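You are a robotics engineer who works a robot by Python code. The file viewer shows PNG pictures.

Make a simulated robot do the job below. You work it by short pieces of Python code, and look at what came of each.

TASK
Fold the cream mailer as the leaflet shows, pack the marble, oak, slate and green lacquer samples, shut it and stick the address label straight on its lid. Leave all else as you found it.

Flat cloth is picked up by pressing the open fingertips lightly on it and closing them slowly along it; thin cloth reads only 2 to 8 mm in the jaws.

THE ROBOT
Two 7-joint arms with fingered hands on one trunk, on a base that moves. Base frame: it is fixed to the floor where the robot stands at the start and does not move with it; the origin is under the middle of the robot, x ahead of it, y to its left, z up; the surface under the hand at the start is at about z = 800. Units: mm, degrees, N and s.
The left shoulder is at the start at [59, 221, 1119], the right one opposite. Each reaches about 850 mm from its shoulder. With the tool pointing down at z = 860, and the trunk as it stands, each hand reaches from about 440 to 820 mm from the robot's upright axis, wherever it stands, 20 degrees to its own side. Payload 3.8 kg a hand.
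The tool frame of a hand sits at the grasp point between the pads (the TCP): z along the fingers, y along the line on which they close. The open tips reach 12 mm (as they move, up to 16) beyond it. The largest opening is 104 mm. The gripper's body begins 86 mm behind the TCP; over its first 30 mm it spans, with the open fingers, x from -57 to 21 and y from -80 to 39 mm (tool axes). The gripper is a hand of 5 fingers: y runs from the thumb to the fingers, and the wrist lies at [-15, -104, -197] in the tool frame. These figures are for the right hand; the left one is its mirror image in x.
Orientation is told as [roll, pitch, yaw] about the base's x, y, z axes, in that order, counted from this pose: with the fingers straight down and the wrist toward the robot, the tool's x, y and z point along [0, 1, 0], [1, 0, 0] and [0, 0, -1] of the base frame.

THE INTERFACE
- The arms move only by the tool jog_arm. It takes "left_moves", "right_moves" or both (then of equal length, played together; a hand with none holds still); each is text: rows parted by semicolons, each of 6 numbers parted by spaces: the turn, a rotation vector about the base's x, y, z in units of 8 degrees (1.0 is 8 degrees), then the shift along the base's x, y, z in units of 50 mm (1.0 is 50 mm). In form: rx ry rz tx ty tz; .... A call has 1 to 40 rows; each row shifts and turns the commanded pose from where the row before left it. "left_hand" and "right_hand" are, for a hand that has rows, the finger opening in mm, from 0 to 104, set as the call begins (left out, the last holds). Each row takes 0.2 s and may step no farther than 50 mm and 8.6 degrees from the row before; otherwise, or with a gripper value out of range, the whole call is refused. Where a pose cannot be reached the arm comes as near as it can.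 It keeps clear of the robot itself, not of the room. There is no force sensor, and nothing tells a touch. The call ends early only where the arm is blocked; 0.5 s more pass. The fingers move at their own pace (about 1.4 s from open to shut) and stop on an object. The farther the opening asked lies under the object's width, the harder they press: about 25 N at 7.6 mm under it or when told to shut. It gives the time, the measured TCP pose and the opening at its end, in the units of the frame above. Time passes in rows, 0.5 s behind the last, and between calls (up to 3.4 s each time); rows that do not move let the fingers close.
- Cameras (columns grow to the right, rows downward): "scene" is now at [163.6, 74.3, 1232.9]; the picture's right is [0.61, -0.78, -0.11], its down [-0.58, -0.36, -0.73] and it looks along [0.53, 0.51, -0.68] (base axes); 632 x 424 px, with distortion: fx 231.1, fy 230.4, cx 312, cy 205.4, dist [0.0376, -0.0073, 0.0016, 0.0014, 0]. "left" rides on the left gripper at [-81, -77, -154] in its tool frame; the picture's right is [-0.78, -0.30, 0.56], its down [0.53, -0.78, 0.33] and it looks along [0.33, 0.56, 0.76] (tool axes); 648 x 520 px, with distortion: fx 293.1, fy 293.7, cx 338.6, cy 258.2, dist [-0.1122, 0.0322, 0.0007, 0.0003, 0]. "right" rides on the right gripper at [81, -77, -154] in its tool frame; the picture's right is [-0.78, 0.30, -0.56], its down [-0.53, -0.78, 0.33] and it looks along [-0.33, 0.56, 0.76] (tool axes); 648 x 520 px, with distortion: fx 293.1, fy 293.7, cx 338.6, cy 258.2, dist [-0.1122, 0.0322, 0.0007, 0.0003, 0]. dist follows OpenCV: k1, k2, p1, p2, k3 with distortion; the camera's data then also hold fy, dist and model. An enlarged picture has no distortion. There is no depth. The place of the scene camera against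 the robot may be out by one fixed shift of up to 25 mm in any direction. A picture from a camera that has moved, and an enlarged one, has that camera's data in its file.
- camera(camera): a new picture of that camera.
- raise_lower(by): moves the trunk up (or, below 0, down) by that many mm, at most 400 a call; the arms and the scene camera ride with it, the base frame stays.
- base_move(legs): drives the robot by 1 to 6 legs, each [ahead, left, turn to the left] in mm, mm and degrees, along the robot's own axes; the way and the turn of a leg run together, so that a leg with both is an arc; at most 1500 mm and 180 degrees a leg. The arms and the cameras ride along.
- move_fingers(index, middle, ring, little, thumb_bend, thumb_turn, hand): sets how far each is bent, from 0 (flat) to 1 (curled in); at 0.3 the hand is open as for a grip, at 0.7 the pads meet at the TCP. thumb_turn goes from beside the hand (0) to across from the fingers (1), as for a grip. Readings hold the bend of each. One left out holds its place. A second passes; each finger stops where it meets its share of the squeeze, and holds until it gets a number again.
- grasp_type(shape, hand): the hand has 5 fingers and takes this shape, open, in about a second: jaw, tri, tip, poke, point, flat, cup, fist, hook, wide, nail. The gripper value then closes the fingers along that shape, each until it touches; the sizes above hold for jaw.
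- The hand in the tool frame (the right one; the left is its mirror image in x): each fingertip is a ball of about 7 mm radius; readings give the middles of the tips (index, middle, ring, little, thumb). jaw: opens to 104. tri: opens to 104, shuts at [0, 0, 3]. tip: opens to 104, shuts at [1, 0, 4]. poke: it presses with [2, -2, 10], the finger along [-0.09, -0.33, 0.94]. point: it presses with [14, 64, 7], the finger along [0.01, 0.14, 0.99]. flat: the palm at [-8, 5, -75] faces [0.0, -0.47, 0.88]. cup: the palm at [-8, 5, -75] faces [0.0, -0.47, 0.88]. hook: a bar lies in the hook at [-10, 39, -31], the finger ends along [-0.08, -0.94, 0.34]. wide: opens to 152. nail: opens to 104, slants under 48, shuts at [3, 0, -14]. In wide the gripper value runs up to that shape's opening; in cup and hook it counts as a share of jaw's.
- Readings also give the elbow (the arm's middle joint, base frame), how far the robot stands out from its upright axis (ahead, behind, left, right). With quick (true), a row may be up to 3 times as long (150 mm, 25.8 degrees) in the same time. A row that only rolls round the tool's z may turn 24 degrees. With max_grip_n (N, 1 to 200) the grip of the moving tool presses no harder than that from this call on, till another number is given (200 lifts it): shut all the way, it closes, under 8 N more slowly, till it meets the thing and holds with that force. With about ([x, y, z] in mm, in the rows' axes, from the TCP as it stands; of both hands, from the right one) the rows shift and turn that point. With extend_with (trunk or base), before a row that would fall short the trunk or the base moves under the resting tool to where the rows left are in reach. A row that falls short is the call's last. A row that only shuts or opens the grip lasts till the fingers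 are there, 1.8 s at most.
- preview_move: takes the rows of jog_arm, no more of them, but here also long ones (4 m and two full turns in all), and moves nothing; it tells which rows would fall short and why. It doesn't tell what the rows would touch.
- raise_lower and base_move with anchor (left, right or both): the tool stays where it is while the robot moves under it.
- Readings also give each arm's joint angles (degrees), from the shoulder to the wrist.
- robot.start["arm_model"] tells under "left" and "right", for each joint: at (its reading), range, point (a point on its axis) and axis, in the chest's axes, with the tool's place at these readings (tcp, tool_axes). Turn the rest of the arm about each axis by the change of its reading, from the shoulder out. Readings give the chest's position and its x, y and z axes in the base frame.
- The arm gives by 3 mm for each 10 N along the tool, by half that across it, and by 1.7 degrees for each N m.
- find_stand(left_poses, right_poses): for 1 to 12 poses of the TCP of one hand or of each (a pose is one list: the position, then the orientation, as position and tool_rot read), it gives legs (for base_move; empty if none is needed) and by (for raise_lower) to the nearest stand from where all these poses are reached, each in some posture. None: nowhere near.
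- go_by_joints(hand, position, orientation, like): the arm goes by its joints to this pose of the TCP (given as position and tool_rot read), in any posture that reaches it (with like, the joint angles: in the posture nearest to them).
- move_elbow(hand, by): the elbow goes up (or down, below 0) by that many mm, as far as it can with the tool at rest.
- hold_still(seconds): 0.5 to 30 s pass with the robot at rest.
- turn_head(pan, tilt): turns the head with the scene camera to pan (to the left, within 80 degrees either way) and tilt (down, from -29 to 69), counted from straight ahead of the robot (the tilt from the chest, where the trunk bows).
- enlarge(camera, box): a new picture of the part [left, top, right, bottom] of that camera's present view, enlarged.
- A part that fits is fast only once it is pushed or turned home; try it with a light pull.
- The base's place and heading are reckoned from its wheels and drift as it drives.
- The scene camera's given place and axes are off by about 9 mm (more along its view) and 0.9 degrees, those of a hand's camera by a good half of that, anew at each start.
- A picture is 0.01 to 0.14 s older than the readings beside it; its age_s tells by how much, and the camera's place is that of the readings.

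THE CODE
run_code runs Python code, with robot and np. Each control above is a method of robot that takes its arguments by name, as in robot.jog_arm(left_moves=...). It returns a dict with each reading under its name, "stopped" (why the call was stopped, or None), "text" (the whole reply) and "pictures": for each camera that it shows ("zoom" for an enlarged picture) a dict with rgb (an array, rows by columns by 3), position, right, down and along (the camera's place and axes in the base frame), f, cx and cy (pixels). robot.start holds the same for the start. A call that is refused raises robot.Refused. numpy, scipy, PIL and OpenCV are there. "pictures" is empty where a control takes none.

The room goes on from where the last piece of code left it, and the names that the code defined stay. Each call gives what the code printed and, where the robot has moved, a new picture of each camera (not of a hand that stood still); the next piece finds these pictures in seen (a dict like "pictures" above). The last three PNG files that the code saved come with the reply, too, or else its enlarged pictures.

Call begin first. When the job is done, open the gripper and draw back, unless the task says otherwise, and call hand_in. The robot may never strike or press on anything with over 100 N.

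Request:
begin()

```text
The code runs in /workdir/runs/start0.
time_s: 0.0
left_position: [359.9, 393.8, 1065.4]
left_tool_rot: [0.1, 0.0, -0.1]
left_grip_width: 103.8
left_shape: jaw
left_bend: [0.3, 0.3, 0.3, 0.3, 0.3, 0.97]
left_fingertips: [[-5.7, 58.3, 2.2], [10.6, 60.0, 3.2], [28.1, 60.1, 0.2], [43.2, 56.9, -18.8], [-0.2, -59.1, 1.9]]
left_joint angles: [2.1, 63.7, 53.4, 132.3, 79.7, -106.2, 20.6]
left_elbow: [60.6, 493.7, 1011.2]
right_position: [358.0, 67.4, 1038.6]
right_tool_rot: [0.1, 0.0, 0.0]
right_grip_width: 103.7
right_shape: jaw
right_bend: [0.3, 0.3, 0.3, 0.3, 0.3, 0.97]
right_fingertips: [[6.5, 58.5, 3.0], [-10.8, 58.9, 4.1], [-27.6, 58.4, -0.1], [-43.3, 57.5, -19.2], [-0.4, -58.7, 1.9]]
right_joint angles: [104.3, 11.3, -71.7, 121.6, -113.6, 114.6, -80.1]
right_elbow: [349.8, -248.5, 1152.1]
trunk travel left (down, up): [-200.0, 256.0]
robot x, y, heading: [0.2, 3.0, 0.1]
stands out: [436.0, 316.0, 564.0, 322.0]
chest position: [19.6, 0.5, 1126.0]
chest axes: [[0.9851, 0.0, -0.1721], [0.0, 1.0, -0.0001], [0.1721, 0.0001, 0.9851]]
head pan, tilt: [38.6, 35.1]
at 0 s; pictures: scene, right, left
```

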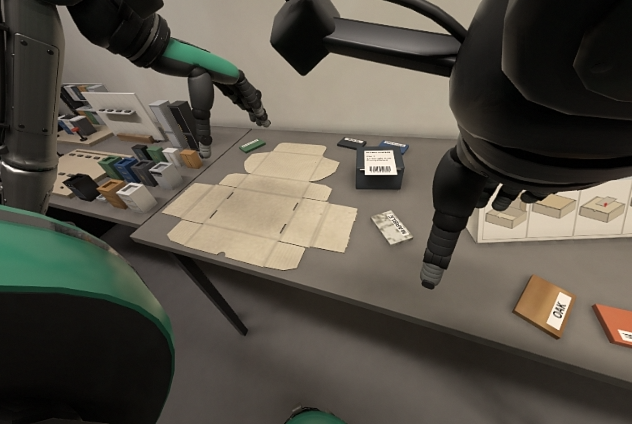

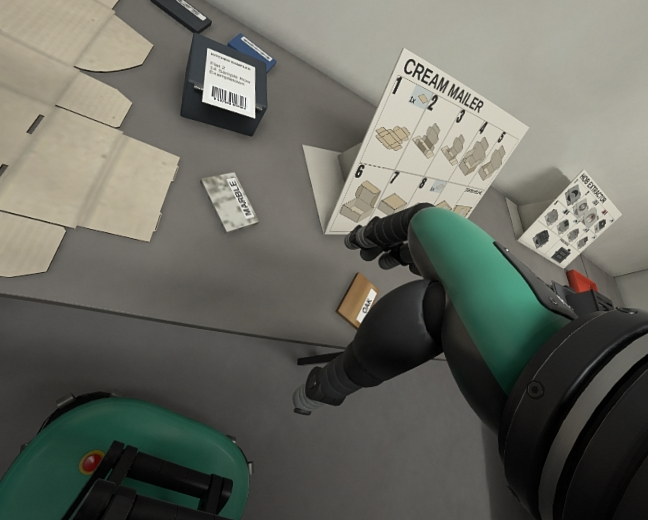

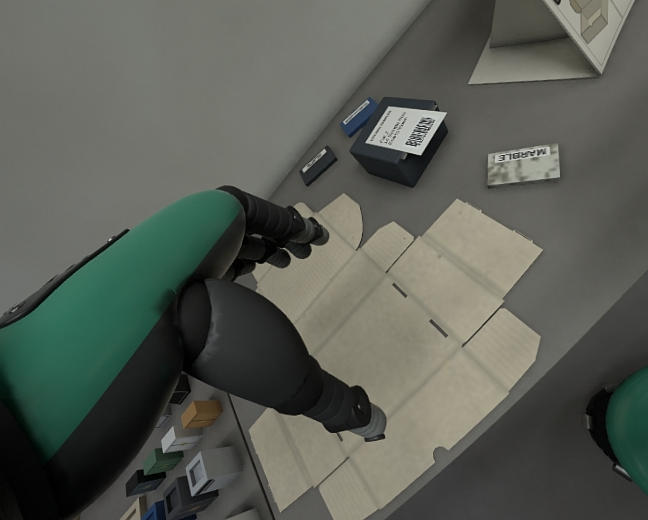

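```python
print(robot.start.keys())
for k,v in robot.start.items():
    if k not in('pictures','text'): print(k,v)
for c,p in robot.start['pictures'].items():
    print(c,{k:v for k,v in p.items() if k!='rgb'})
r=robot.enlarge(camera='right',box=[320,40,540,240])
```

```text
dict_keys(['stopped', 'text', 'time_s', 'left_position', 'left_tool_rot', 'left_grip_width', 'left_shape', 'left_bend', 'left_fingertips', 'left_joint angles', 'left_elbow', 'right_position', 'right_tool_rot', 'right_grip_width', 'right_shape', 'right_bend', 'right_fingertips', 'right_joint angles', 'right_elbow', 'trunk travel left (down, up)', 'robot x, y, heading', 'stands out', 'chest position', 'chest axes', 'head pan, tilt', 'pictures', 'arm_model'])
stopped None
time_s 0.0
left_position [359.9, 393.8, 1065.4]
left_tool_rot [0.1, 0.0, -0.1]
left_grip_width 103.8
left_shape jaw
left_bend [0.3, 0.3, 0.3, 0.3, 0.3, 0.97]
left_fingertips [[-5.7, 58.3, 2.2], [10.6, 60.0, 3.2], [28.1, 60.1, 0.2], [43.2, 56.9, -18.8], [-0.2, -59.1, 1.9]]
left_joint angles [2.1, 63.7, 53.4, 132.3, 79.7, -106.2, 20.6]
left_elbow [60.6, 493.7, 1011.2]
right_position [358.0, 67.4, 1038.6]
right_tool_rot [0.1, 0.0, 0.0]
right_grip_width 103.7
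right_shape jaw
right_bend [0.3, 0.3, 0.3, 0.3, 0.3, 0.97]
right_fingertips [[6.5, 58.5, 3.0], [-10.8, 58.9, 4.1], [-27.6, 58.4, -0.1], [-43.3, 57.5, -19.2], [-0.4, -58.7, 1.9]]
right_joint angles [104.3, 11.3, -71.7, 121.6, -113.6, 114.6, -80.1]
right_elbow [349.8, -248.5, 1152.1]
trunk travel left (down, up) [-200.0, 256.0]
robot x, y, heading [0.2, 3.0, 0.1]
stands out [436.0, 316.0, 564.0, 322.0]
chest position [19.6, 0.5, 1126.0]
chest axes [[0.9851, 0.0, -0.1721], [0.0, 1.0, -0.0001], [0.1721, 0.0001, 0.9851]]
head pan, tilt [38.6, 35.1]
arm_model {'left': {'at': [2.11, 63.66, 53.37, 132.29, 79.68, -106.16, 20.58], 'range': [[-66.0, 170.0], [-23.0, 147.0], [-147.0, 147.0], [2.0, 144.0], [-164.0, 164.0], [-115.0, 115.0], [-172.0, 172.0]], 'point': [[39.7, 151.9, 0.2], [39.7, 221.0, 0.3], [41.2, 299.5, -38.6], [61.4, 493.2, -107.3], [116.1, 484.2, -13.4], [207.6, 408.5, 175.4], [247.8, 408.5, 137.8]], 'axis': [[0.0, -1.0, -0.0001], [0.9993, 0.0, 0.037], [-0.0164, -0.8963, 0.4432], [0.8218, -0.2646, -0.5046], [-0.4103, 0.3398, -0.8463], [-0.2419, -0.9353, -0.2583], [-0.7303, 0.0002, 0.6831]], 'slides': [False, False, False, False, False, False, False], 'tcp': [344.4, 393.5, -1.0], 'tool_axes': [[0.0018, 1.0, 0.0016], [0.9851, -0.0021, 0.1722], [0.1722, 0.0013, -0.9851]]}, 'right': {'at': [104.29, 11.27, -71.74, 121.62, -113.6, 114.62, -80.1], 'range': [[-66.0, 170.0], [-23.0, 147.0], [-147.0, 147.0], [2.0, 144.0], [-164.0, 164.0], [-115.0, 115.0], [-172.0, 172.0]], 'point': [[39.7, -152.2, 0.2], [39.7, -221.2, 0.2], [123.0, -238.4, 21.4], [320.3, -250.8, 81.3], [302.7, -147.3, 110.7], [211.0, 52.5, 148.8], [251.2, 52.5, 111.2]], 'axis': [[0.0, -1.0, -0.0001], [0.247, 0.0001, -0.969], [0.9503, -0.1955, 0.2422], [-0.2939, -0.3074, 0.9051], [-0.4109, 0.8956, 0.1707], [-0.6732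, -0.1717, -0.7193], [0.7301, 0.0001, -0.6833]], 'slides': [False, False, False, False, False, False, False], 'tcp': [347.8, 67.5, -27.6], 'tool_axes': [[0.0001, 1.0, 0.0002], [0.9851, -0.0001, 0.1719], [0.1719, 0.0002, -0.9851]]}}
scene {'position': array([ 163.6,   74.3, 1232.9]), 'right': array([ 0.614 , -0.782 , -0.1072]), 'down': array([-0.5834, -0.3581, -0.7289]), 'along': array([ 0.5317,  0.5101, -0.6761]), 'f': 231.1, 'cx': 312.0, 'cy': 205.4, 'fy': 230.4, 'dist': array([ 0.0376, -0.0073,  0.0016,  0.0014,  0.    ]), 'model': 'radial', 'age_s': 0.117}
right {'position': array([ 280.4,  149. , 1192.5]), 'right': array([ 0.2965, -0.7759,  0.5568]), 'down': array([-0.7778, -0.5345, -0.3308]), 'along': array([ 0.5543, -0.335 , -0.762 ]), 'f': 293.1, 'cx': 338.6, 'cy': 258.2, 'fy': 293.7, 'dist': array([-0.1122,  0.0322,  0.0007,  0.0003,  0.    ]), 'model': 'radial', 'age_s': 0.097}
left {'position': array([ 282.4,  312.2, 1218.9]), 'right': array([-0.2986, -0.7748, -0.5572]), 'down': array([-0.7755,  0.5373, -0.3316]), 'along': array([ 0.5563,  0.3331, -0.7613]), 'f': 293.1, 'cx': 338.6, 'cy': 258.2, 'fy': 293.7, 'dist': array([-0.1122,  0.0322,  0.0007,  0.0003,  0.    ]), 'model': 'radial', 'age_s': 0.083}
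at 0 s; pictures: 002_zoom.png
```

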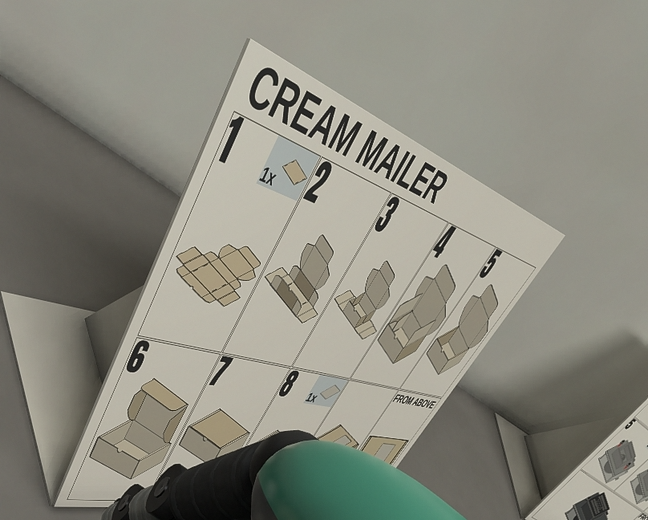

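```python
import cv2, os
from PIL import Image
from scipy.spatial.transform import Rotation as Rot
R0=np.array([[0,1,0],[1,0,0],[0,0,-1.]]).T
def rpy2R(r): return Rot.from_euler('xyz',r,degrees=True).as_matrix()@R0
def R2rpy(R): return Rot.from_matrix(R@R0.T).as_euler('xyz',degrees=True)
S=dict(robot.start)
def upd(r):
    for k,v in r.items():
        if k not in('pictures',): S[k]=v
    if r.get('stopped'): print('STOPPED:',r['stopped'])
    return r
def pose(h): return np.array(S[h+'_position'],float), rpy2R(S[h+'_tool_rot'])
def KD(p):
    K=np.array([[p['f'],0,p['cx']],[0,p.get('fy',p['f']),p['cy']],[0,0,1.]])
    D=np.array(p.get('dist',np.zeros(5)),float) if p.get('dist') is not None else np.zeros(5)
    return K,D
def camR(p): return np.array([p['right'],p['down'],p['along']],float)
def ray(p,uv):
    K,D=KD(p)
    n=cv2.undistortPointsIter(np.array(uv,float).reshape(-1,1,2),K,D,None,None,(3,50,1e-8)).reshape(-1,2)
    d=np.c_[n,np.ones(len(n))]@camR(p)
    return d/np.linalg.norm(d,axis=1)[:,None]
def onz(p,uv,z=800):
    d=ray(p,uv); o=np.array(p['position'],float)
    return o+d*((z-o[2])/d[:,2])[:,None]
def proj(p,P):
    K,D=KD(p)
    Q=(np.array(P,float).reshape(-1,3)-p['position'])@camR(p).T
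    return cv2.projectPoints(Q,np.zeros(3),np.zeros(3),K,D)[0].reshape(-1,2)
def tri(obs):
    A=np.zeros((3,3));b=np.zeros(3)
    L=[]
    for p,uv in obs:
        d=ray(p,uv)[0];o=np.array(p['position'],float);M=np.eye(3)-np.outer(d,d);A+=M;b+=M@o;L.append((M,o))
    X=np.linalg.solve(A,b)
    return X,[float(np.linalg.norm(M@(X-o))) for M,o in L]
def save(img,name):
    Image.fromarray(np.ascontiguousarray(img).astype(np.uint8)).save(name)
def cam(c): return robot.camera(camera=c)['pictures'][c]
def zoom(c,box): return robot.enlarge(camera=c,box=[int(b) for b in box])['pictures']['zoom']
np.set_printoptions(precision=1,suppress=True,linewidth=160)
P0=robot.start['pictures']
r=upd(robot.turn_head(pan=-15,tilt=35))
print(r['text'])
```

```text
time_s: 1.6
left_position: [359.9, 393.8, 1065.4]
left_tool_rot: [0.1, 0.0, -0.1]
left_grip_width: 103.8
left_shape: jaw
left_bend: [0.3, 0.3, 0.3, 0.3, 0.3, 0.97]
left_fingertips: [[-5.7, 58.3, 2.2], [10.6, 60.0, 3.2], [28.1, 60.1, 0.2], [43.2, 56.9, -18.8], [-0.2, -59.1, 1.9]]
left_joint angles: [2.1, 63.7, 53.4, 132.3, 79.7, -106.2, 20.6]
left_elbow: [60.6, 493.7, 1011.2]
right_position: [358.0, 67.4, 1038.6]
right_tool_rot: [0.1, 0.0, 0.0]
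right_grip_width: 103.7
right_shape: jaw
right_bend: [0.3, 0.3, 0.3, 0.3, 0.3, 0.97]
right_fingertips: [[6.5, 58.5, 3.0], [-10.8, 58.9, 4.1], [-27.6, 58.4, -0.1], [-43.3, 57.5, -19.2], [-0.4, -58.7, 1.9]]
right_joint angles: [104.3, 11.3, -71.7, 121.6, -113.6, 114.6, -80.1]
right_elbow: [349.8, -248.5, 1152.1]
trunk travel left (down, up): [-200.0, 256.0]
robot x, y, heading: [0.2, 3.0, 0.1]
stands out: [435.0, 316.0, 564.0, 322.0]
chest position: [19.6, 0.5, 1126.0]
chest axes: [[0.9851, 0.0, -0.1721], [0.0, 1.0, -0.0001], [0.1721, 0.0001, 0.9851]]
head pan, tilt: [-15.0, 35.1]
at 2 s; pictures: scene
```

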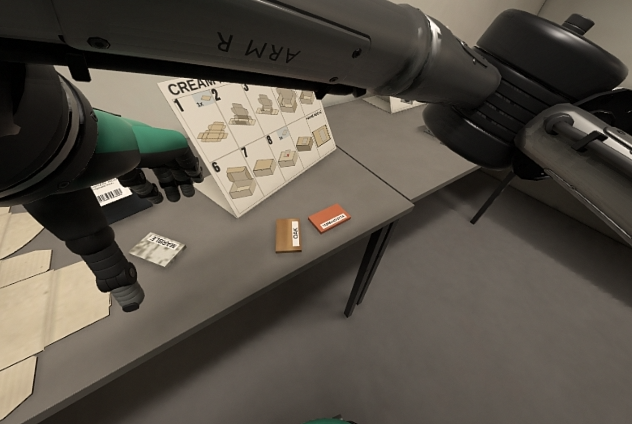

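```python
def topview(p,x0,x1,y0,y1,z=800,s=1.0,grid=50):
    # image: up = +x, left = +y
    xs=np.arange(x1,x0,-1/s); ys=np.arange(y1,y0,-1/s)
    X,Y=np.meshgrid(xs,ys,indexing='ij')
    P=np.c_[X.ravel(),Y.ravel(),np.full(X.size,z)]
    Q=(P-p['position'])@camR(p).T
    K,D=KD(p)
    zz=np.maximum(Q[:,2],1e-3); a=Q[:,0]/zz;b=Q[:,1]/zz;r2=a*a+b*b
    k=1+D[0]*r2+D[1]*r2**2+D[4]*r2**3
    u=K[0,0]*(a*k+2*D[2]*a*b+D[3]*(r2+2*a*a))+K[0,2]; v=K[1,1]*(b*k+D[2]*(r2+2*b*b)+2*D[3]*a*b)+K[1,2]
    bad=(Q[:,2]<=1)|(r2>3.5); u[bad]=-10;v[bad]=-10
    im=cv2.remap(np.ascontiguousarray(p['rgb']),u.reshape(X.shape).astype(np.float32),v.reshape(X.shape).astype(np.float32),cv2.INTER_CUBIC)
    if grid:
        ov=im.copy()
        for x in range(int(np.ceil(x0/grid)*grid),int(x1)+1,grid):
            r=int(round((x1-x)*s)); cv2.line(ov,(0,r),(im.shape[1],r),(0,255,255),1); cv2.putText(im,str(x),(2,r-2),0,0.4,(255,255,0),1);cv2.putText(ov,str(x),(2,r-2),0,0.4,(255,255,0),1)
        for y in range(int(np.ceil(y0/grid)*grid),int(y1)+1,grid):
            c=int(round((y1-y)*s)); cv2.line(ov,(c,0),(c,im.shape[0]),(0,255,255),1); cv2.putText(im,str(y),(c+2,12),0,0.4,(255,255,0),1);cv2.putText(ov,str(y),(c+2,12),0,0.4,(255,255,0),1)
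        im=cv2.addWeighted(im,0.75,ov,0.25,0)
    return im
save(topview(P0['scene'],100,900,-400,900,s=0.9,grid=100),'a.png')
save(topview(P0['left'],100,900,-400,900,s=0.9,grid=100),'b.png')
save(topview(P0['right'],100,900,-400,900,s=0.9,grid=100),'c.png')
```

```text
at 2 s; pictures: a.png, b.png, c.png
```

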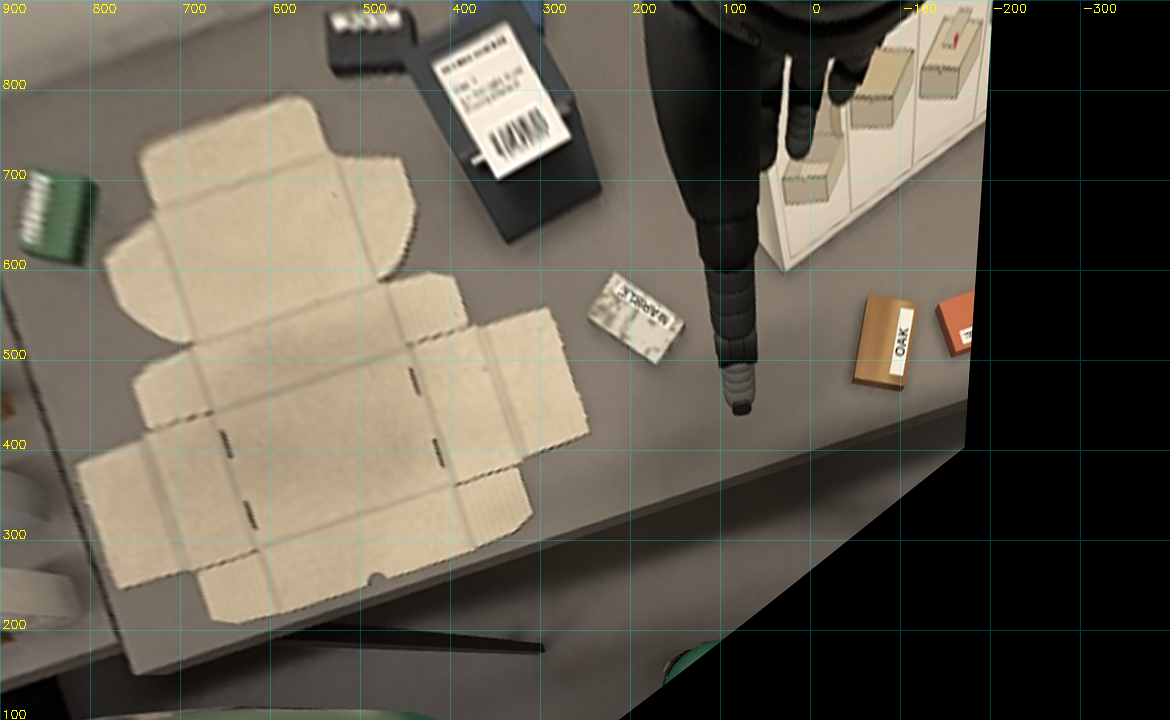

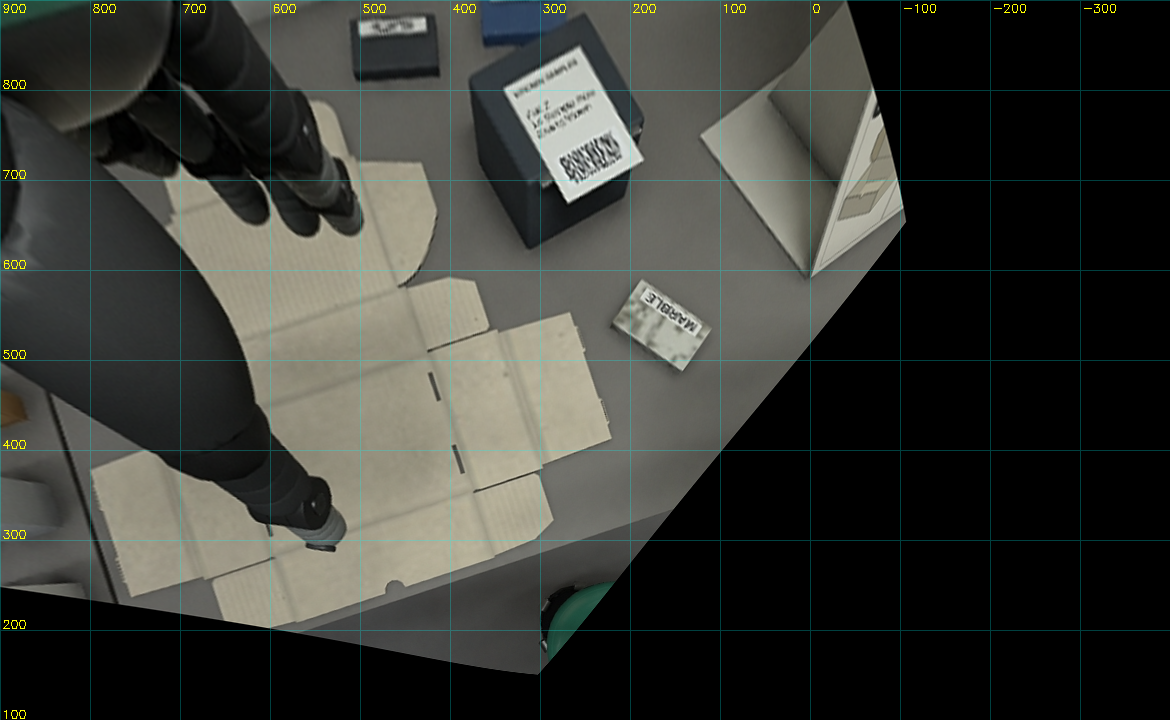

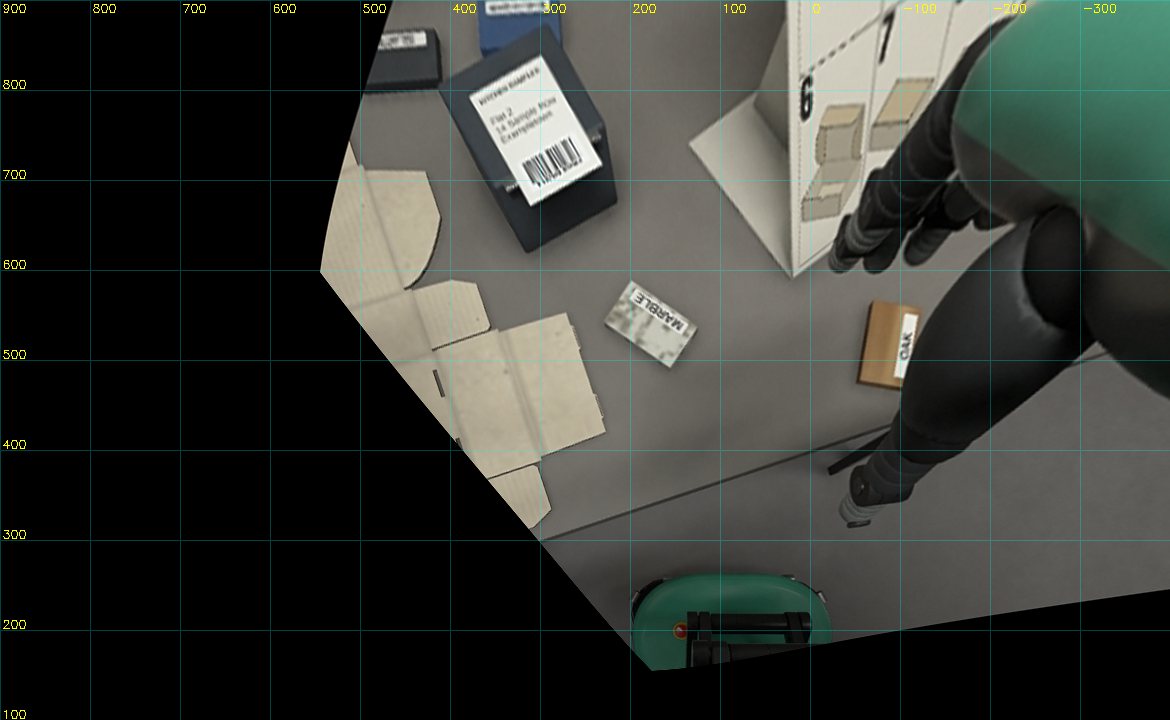

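```python
z1=zoom('scene',[160,75,280,160]); z2=zoom('scene',[195,130,295,215]); z3=zoom('scene',[260,85,345,180])
```

```text
at 2 s; pictures: 005_zoom.png, 006_zoom.png, 007_zoom.png
```

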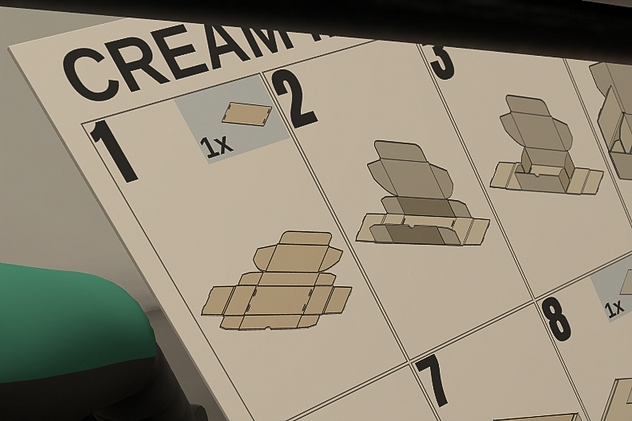

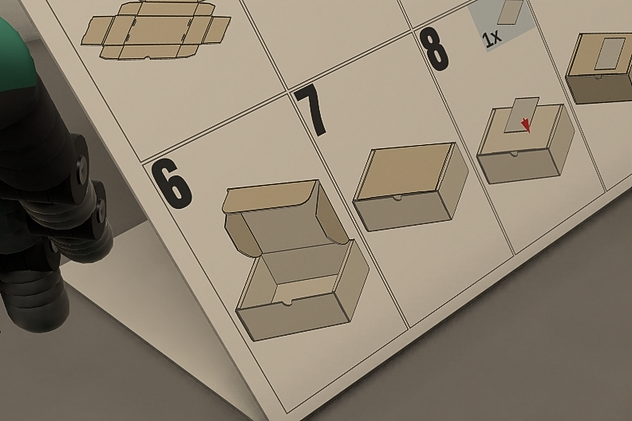

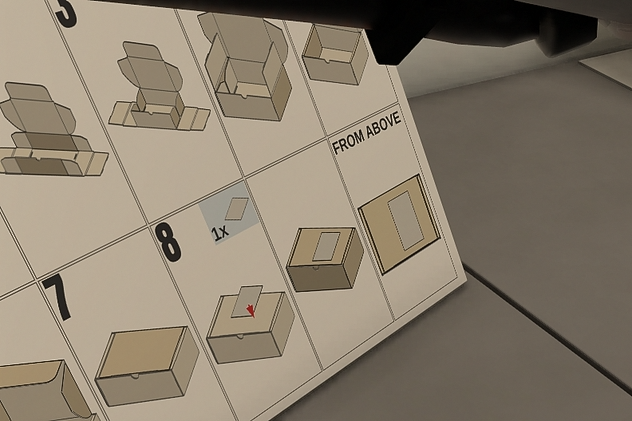

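```python
CMD={h:pose(h) for h in('left','right')}
def sync(h=None):
    for k in ([h] if h else ['left','right']): CMD[k]=pose(k)
def interp(a,b,n):
    rv=Rot.from_matrix(b[1]@a[1].T).as_rotvec()
    return [(a[0]+(b[0]-a[0])*i/n, Rot.from_rotvec(rv*i/n).as_matrix()@a[1]) for i in range(1,n+1)]
def nsteps(a,b,step,rstep):
    ang=np.degrees(np.linalg.norm(Rot.from_matrix(b[1]@a[1].T).as_rotvec()))
    return max(1,int(np.ceil(np.linalg.norm(b[0]-a[0])/step-1e-6)),int(np.ceil(ang/rstep-1e-6)))
def rows(a,path):
    out=[]
    for b in path:
        rv=np.degrees(Rot.from_matrix(b[1]@a[1].T).as_rotvec())/8; t=(b[0]-a[0])/50
        out.append(' '.join('%.5f'%v for v in list(rv)+list(t))); a=b
    return '; '.join(out)
def asP(h,t):
    if t is None: return CMD[h]
    p,R=t
    if R is None: R=CMD[h][1]
    R=np.array(R,float)
    if R.shape==(3,): R=rpy2R(R)
    if p is None: p=CMD[h][0]
    return (np.array(p,float),R)
LAST={}
def play(paths,grip={},**kw):
    n=len(next(iter(paths.values())))
    r=None
    for i in range(0,n,40):
        a={}
        for h,p in paths.items():
            a[h+'_moves']=rows(CMD[h],p[i:i+40])
            if grip.get(h) is not None: a[h+'_hand']=float(grip[h])
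        r=upd(robot.jog_arm(**a,**kw))
        for h,p in paths.items(): CMD[h]=p[i:i+40][-1]
        LAST.update(r['pictures'])
        if r.get('stopped'):
            print(r['text'][:400])
            for h in paths: sync(h)
            break
    return r
def mv(left=None,right=None,step=35,rstep=7,lg=None,rg=None,**kw):
    T={}
    if left is not None: T['left']=asP('left',left)
    if right is not None: T['right']=asP('right',right)
    if lg is not None and 'left' not in T: T['left']=CMD['left']
    if rg is not None and 'right' not in T: T['right']=CMD['right']
    n=max(nsteps(CMD[h],T[h],step,rstep) for h in T)
    r=play({h:interp(CMD[h],T[h],n) for h in T},{'left':lg,'right':rg},**kw)
    rep(*T.keys())
    return r
def rep(*hs):
    for h in hs or ('left','right'):
        p,R=pose(h); e=p-CMD[h][0]; a=np.degrees(Rot.from_matrix(R@CMD[h][1].T).as_rotvec())
        print(h,p,np.array(S[h+'_tool_rot']),'err',e,a,'w',S[h+'_grip_width'],'q',np.array(S[h+'_joint angles']).round().astype(int))
def prev(h,t):
    T=asP(h,t)
    n=nsteps(CMD[h],T,100,20)
    return robot.preview_move(**{h+'_moves':rows(CMD[h],interp(CMD[h],T,n))})['text']
print(prev('right',([430,-200,1000],[0,-20,50])))
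print(prev('right',([450,-250,1000],[0,0,0])))
```

```text
right hand would fall short: row 2, 3 (row 2: joint 4 at its end (1 is at the shoulder); short by 60.0 mm and 12.0 degrees; another posture of the arm reaches the last pose; with extend_with the robot looks for a place from which the rows are in reach)
right fingertips at the last pose, as now bent (base frame): [[461.0, -153.0, 1017.0], [475.0, -163.0, 1017.0], [487.0, -175.0, 1021.0], [493.0, -191.0, 1038.0], [395.0, -242.0, 978.0]]
every row is in reach
right fingertips at the last pose, as now bent (base frame): [[508.0, -244.0, 997.0], [509.0, -261.0, 996.0], [509.0, -278.0, 1000.0], [507.0, -293.0, 1019.0], [391.0, -250.0, 998.0]]
at 2 s; pictures: scene
```

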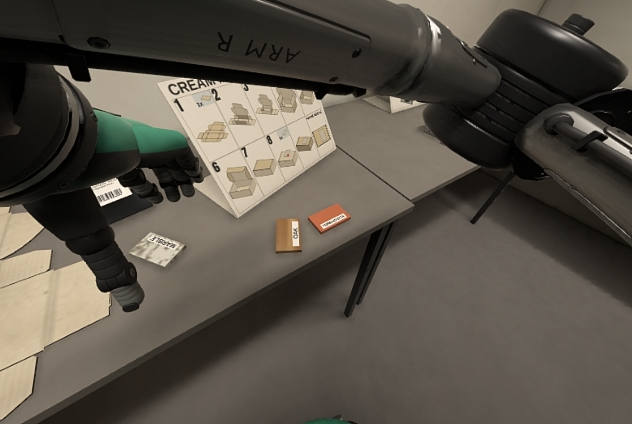

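```python
r=mv(right=([450,-200,1010],[0,0,0]))
print(prev('right',([520,-160,1000],[0,-25,45])))
```

```text
right [ 450.5 -199.2 1009.5] [0.1 0.  0. ] err [ 0.5  0.8 -0.5] [0.1 0.  0. ] w 103.7 q [ 106   72  -79  134 -110   83 -118]
right hand would fall short: row 3 (row 3: joint 7 at its end (1 is at the shoulder); short by 6.0 mm and 4.0 degrees; another posture of the arm reaches the last pose; with extend_with the robot looks for a place from which the rows are in reach)
right fingertips at the last pose, as now bent (base frame): [[554.0, -117.0, 1022.0], [566.0, -129.0, 1022.0], [577.0, -142.0, 1025.0], [581.0, -159.0, 1042.0], [482.0, -197.0, 974.0]]
at 4 s; pictures: scene, right
```

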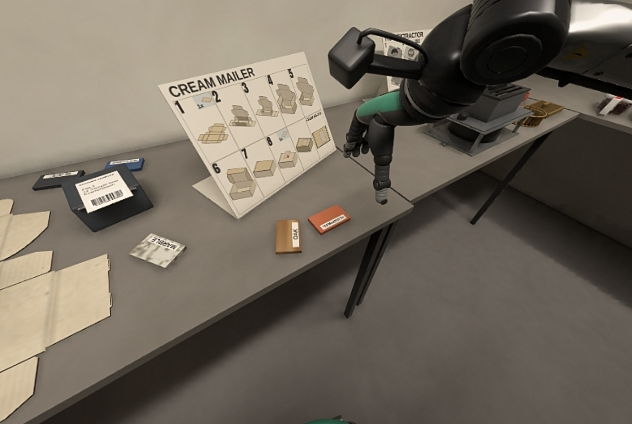

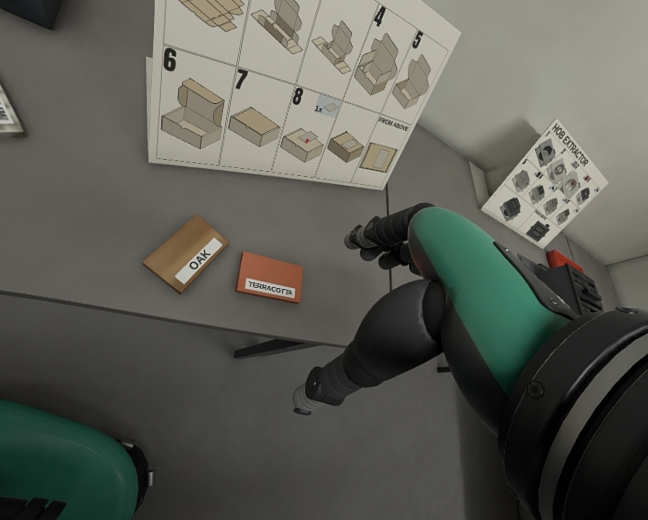

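```python
r=mv(right=([530,-190,1010],[0,-22,10]))
p=LAST['right']
```

```text
right [ 529.3 -188.3 1009.5] [ -0.4 -21.8  10. ] err [-0.7  1.7 -0.5] [-0.4  0.1 -0.1] w 103.7 q [  98   74  -82  132 -134   58 -120]
Traceback (most recent call last):
  File "code7", line 3, in <module>
    p=LAST['right']
      ~~~~^^^^^^^^^
KeyError: 'right'
at 5 s; pictures: scene, right
```

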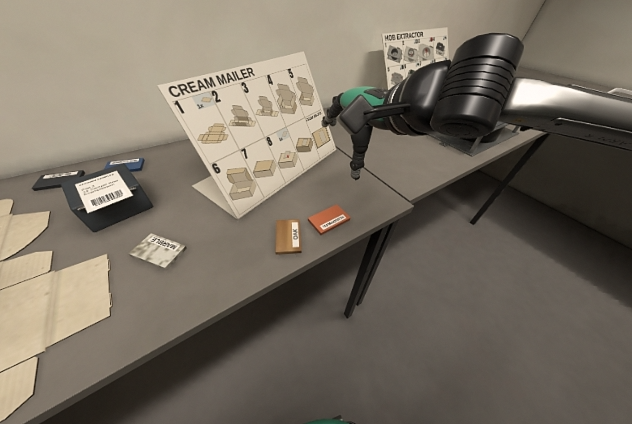

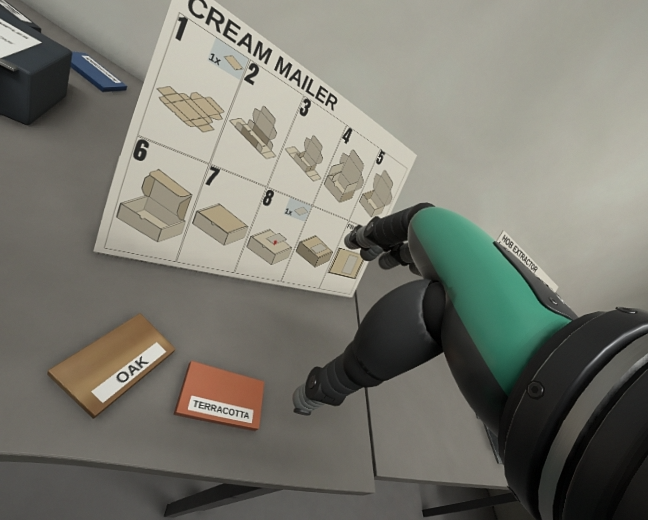

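```python
z1=zoom('right',[145,60,285,172]); z2=zoom('right',[275,115,405,225]); z3=zoom('right',[105,150,255,270])
```

```text
at 5 s; pictures: 016_zoom.png, 017_zoom.png, 018_zoom.png
```

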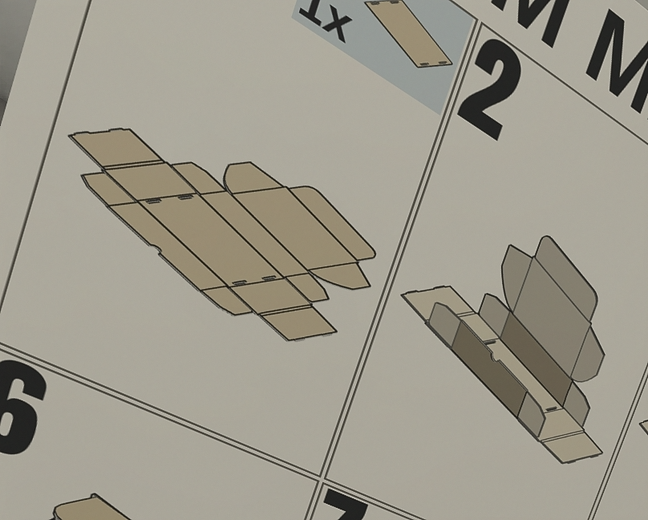

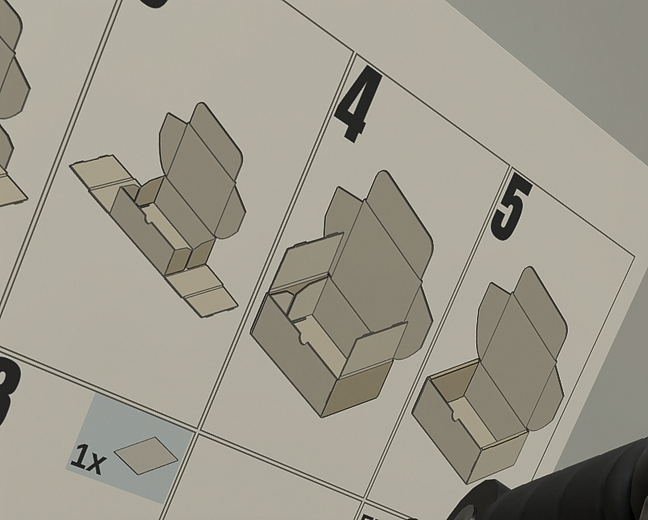

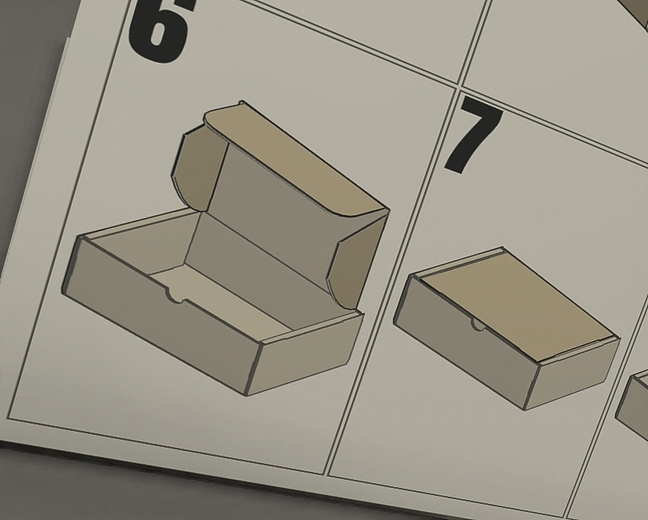

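```python
z1=zoom('right',[235,190,375,300]); z2=zoom('right',[215,90,295,165]); z3=zoom('scene',[255,62,325,122])
```

```text
at 5 s; pictures: 019_zoom.png, 020_zoom.png, 021_zoom.png
```

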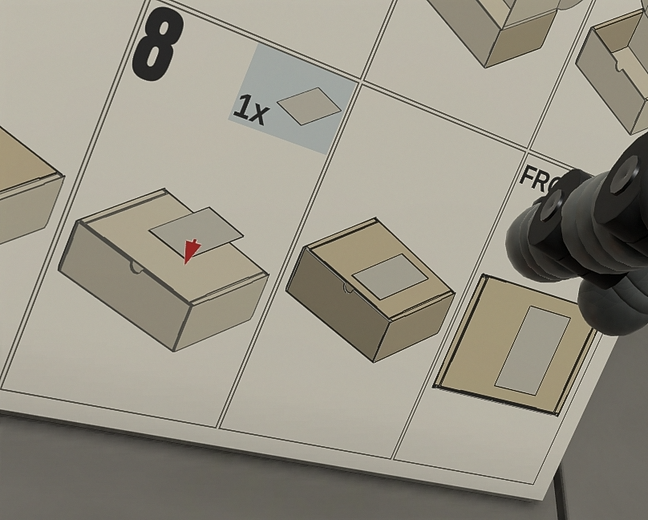

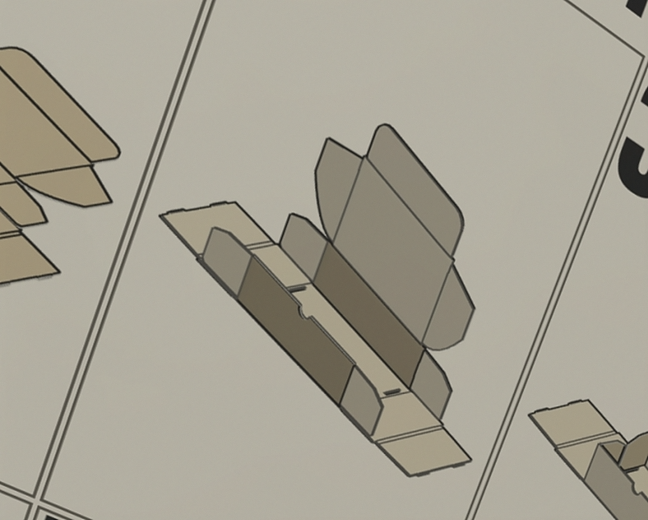

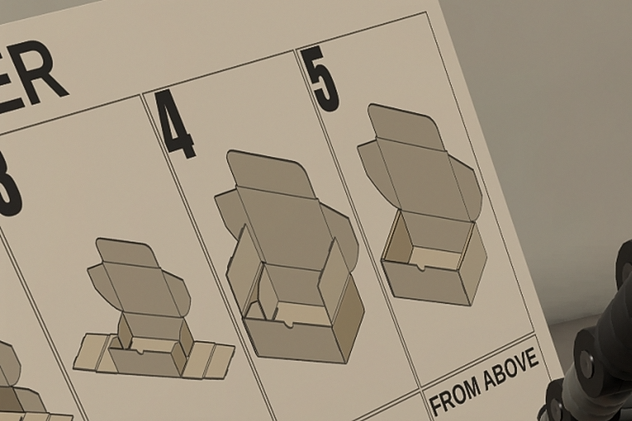

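```python
r=mv(right=([470,-230,1010],[0,-12,10]))
p=cam('right')
save(p['rgb'],'a.png')
```

```text
right [ 469.6 -227.8 1010.3] [  0.1 -12.    9.9] err [-0.4  2.2  0.3] [ 0.1  0.  -0.1] w 103.7 q [ 101   85  -78  137 -116   63 -131]
at 6 s; pictures: scene, right, a.png
```

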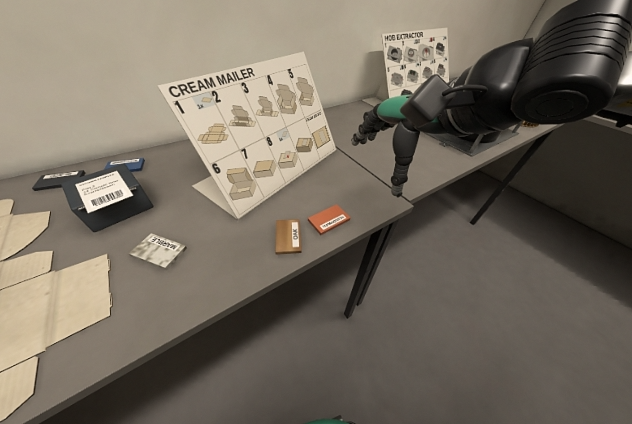

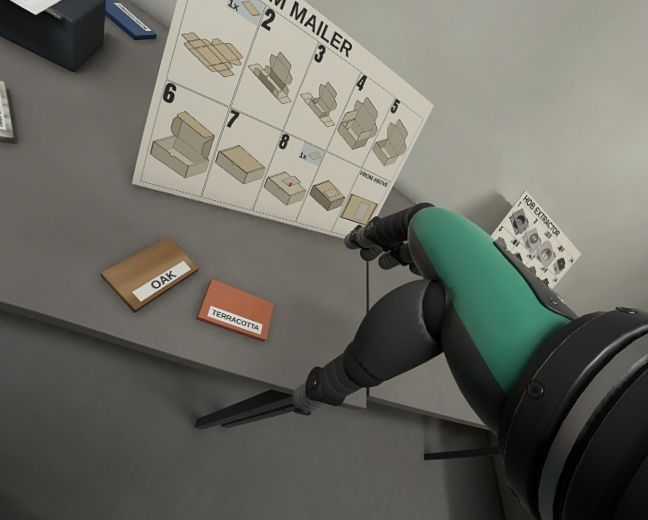

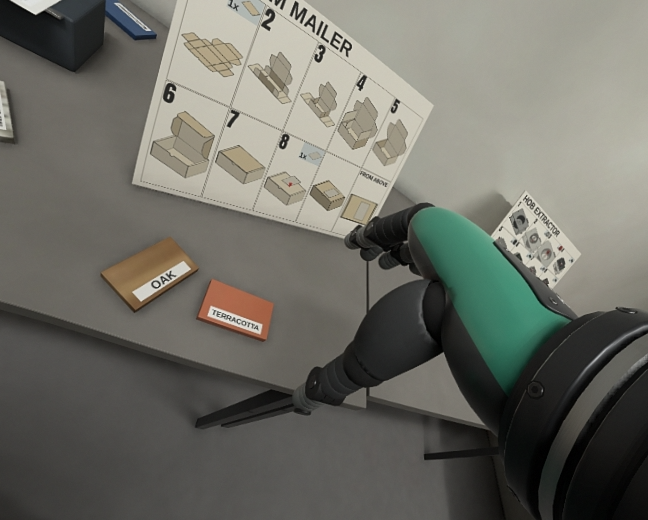

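```python
z1=zoom('right',[300,160,400,240]); z2=zoom('right',[245,130,345,215]);z3=zoom('right',[140,100,240,185])
```

```text
at 6 s; pictures: 025_zoom.png, 026_zoom.png, 027_zoom.png
```

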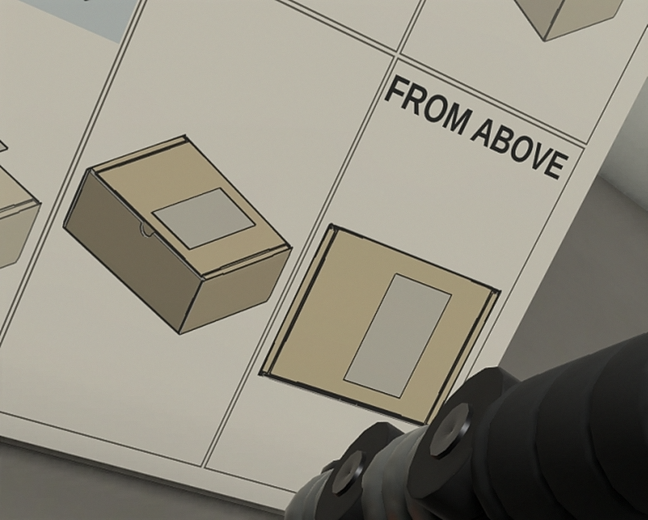

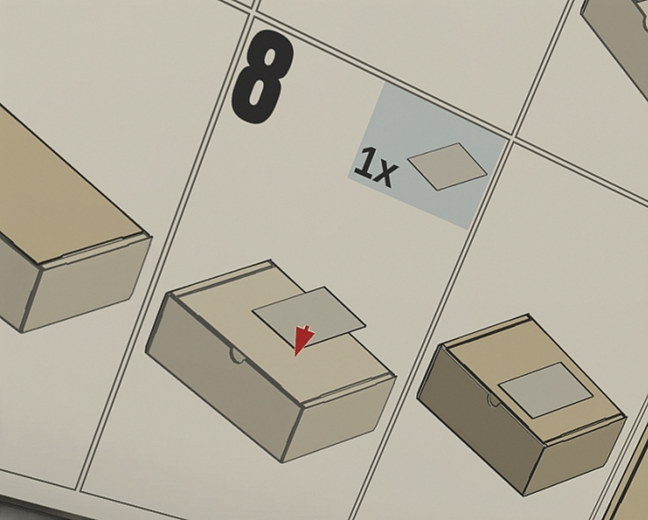

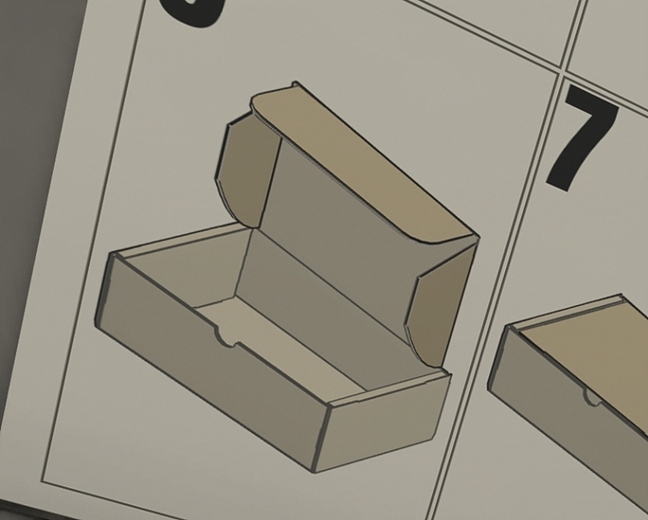

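```python
H=cv2.getPerspectiveTransform(np.float32([[333,224],[499,292],[427,425],[261,374]]),np.float32([[0,0],[1,0],[1,1],[0,1]]))
print(cv2.perspectiveTransform(np.float32([[[397,274],[451,295],[402,398],[344,380]]]),H)[0]*100)
r=mv(right=([430,-260,1060],[0,0,10]))
th=np.radians(18.4)
u,v=-40,358
r=upd(robot.base_move(legs=[[u*np.cos(th)-v*np.sin(th),u*np.sin(th)+v*np.cos(th),18.4]]))
sync(); rep()
print(S['robot x, y, heading'],S['stands out'])
r=upd(robot.turn_head(pan=0,tilt=40))
```

```text
[[42.  13.3]
 [75.1 13.1]
 [78.  87.4]
 [42.4 87.7]]
right [ 429.1 -258.1 1060.1] [-0.1 -0.1 10. ] err [-0.9  1.9  0.1] [-0.1 -0.1 -0. ] w 103.7 q [ 108   84  -71  131  -94   81 -142]
left [  18.4  781.3 1065.4] [ 0.1  0.  18.2] err [0. 0. 0.] [0. 0. 0.] w 103.8 q [   2   63   53  132   79 -106   20]
right [ 289.   184.6 1058.1] [-0.2  0.1 28.2] err [0. 0. 0.] [0. 0. 0.] w 103.7 q [ 108   84  -71  131  -94   81 -142]
[-197.6, 300.4, 18.5] [509.0, 359.0, 563.0, 578.0]
at 12 s; pictures: scene, right, left
```

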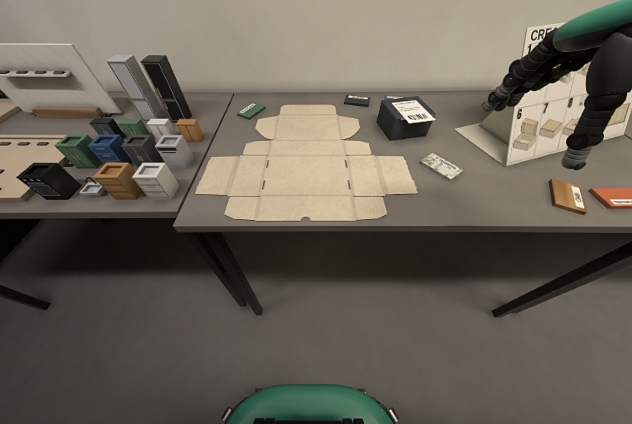

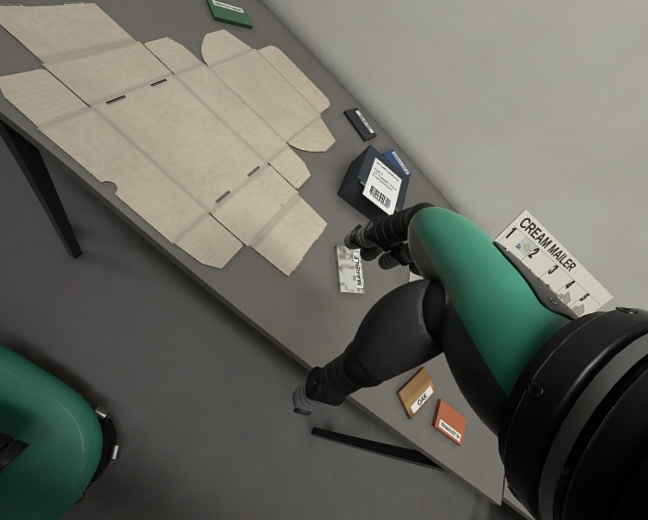

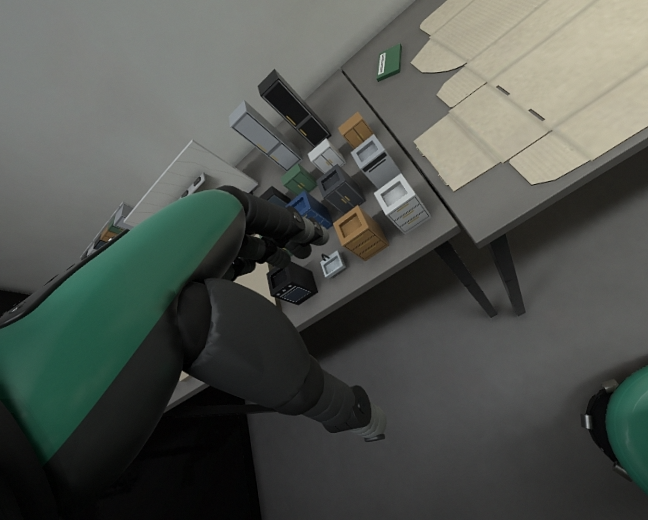

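```python
TH=18.4
RT=Rot.from_euler('z',TH,degrees=True).as_matrix(); OT=RT@np.array([0,358.,0])
def b2t(p): return (np.array(p,float)-OT)@RT
def t2b(p): return np.array(p,float)@RT.T+OT
def pose(h): return b2t(S[h+'_position']), RT.T@rpy2R(S[h+'_tool_rot'])
def rows(a,path):
    out=[]
    for b in path:
        rv=RT@np.degrees(Rot.from_matrix(b[1]@a[1].T).as_rotvec())/8; t=RT@(b[0]-a[0])/50
        out.append(' '.join('%.5f'%v for v in list(rv)+list(t))); a=b
    return '; '.join(out)
def picT(p):
    q=dict(p); q['position']=b2t(p['position'])
    for k in('right','down','along'): q[k]=np.array(p[k])@RT
    return q
def cam(c): return picT(robot.camera(camera=c)['pictures'][c])
def zoom(c,box): return picT(robot.enlarge(camera=c,box=[int(b) for b in box])['pictures']['zoom'])
def rep(*hs):
    for h in hs or ('left','right'):
        p,R=pose(h); e=p-CMD[h][0]; a=np.degrees(Rot.from_matrix(R@CMD[h][1].T).as_rotvec())
        print(h,p,R2rpy(R),'err',e,a,'w',S[h+'_grip_width'],'q',np.array(S[h+'_joint angles']).round().astype(int))
def basepos(): 
    b=S['robot x, y, heading']; return np.r_[b2t([b[0],b[1],0])[:2],b[2]-TH]
sync(); rep(); print(basepos())
za=zoom('scene',[190,90,430,240]); zb=zoom('scene',[335,85,455,165]); zc=zoom('scene',[215,90,315,160])
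```

```text
left [ 263.7  378.1 1065.3] [ 0.1  0.  -0.2] err [0. 0. 0.] [0. 0. 0.] w 103.8 q [   2   63   53  132   79 -106   20]
right [ 332.2 -273.7 1058.7] [-0.2  0.1  9.8] err [0. 0. 0.] [0. 0. 0.] w 103.7 q [ 108   84  -71  131  -94   81 -142]
[-92.6 -10.8   0.1]
at 12 s; pictures: 032_zoom.png, 033_zoom.png, 034_zoom.png
```

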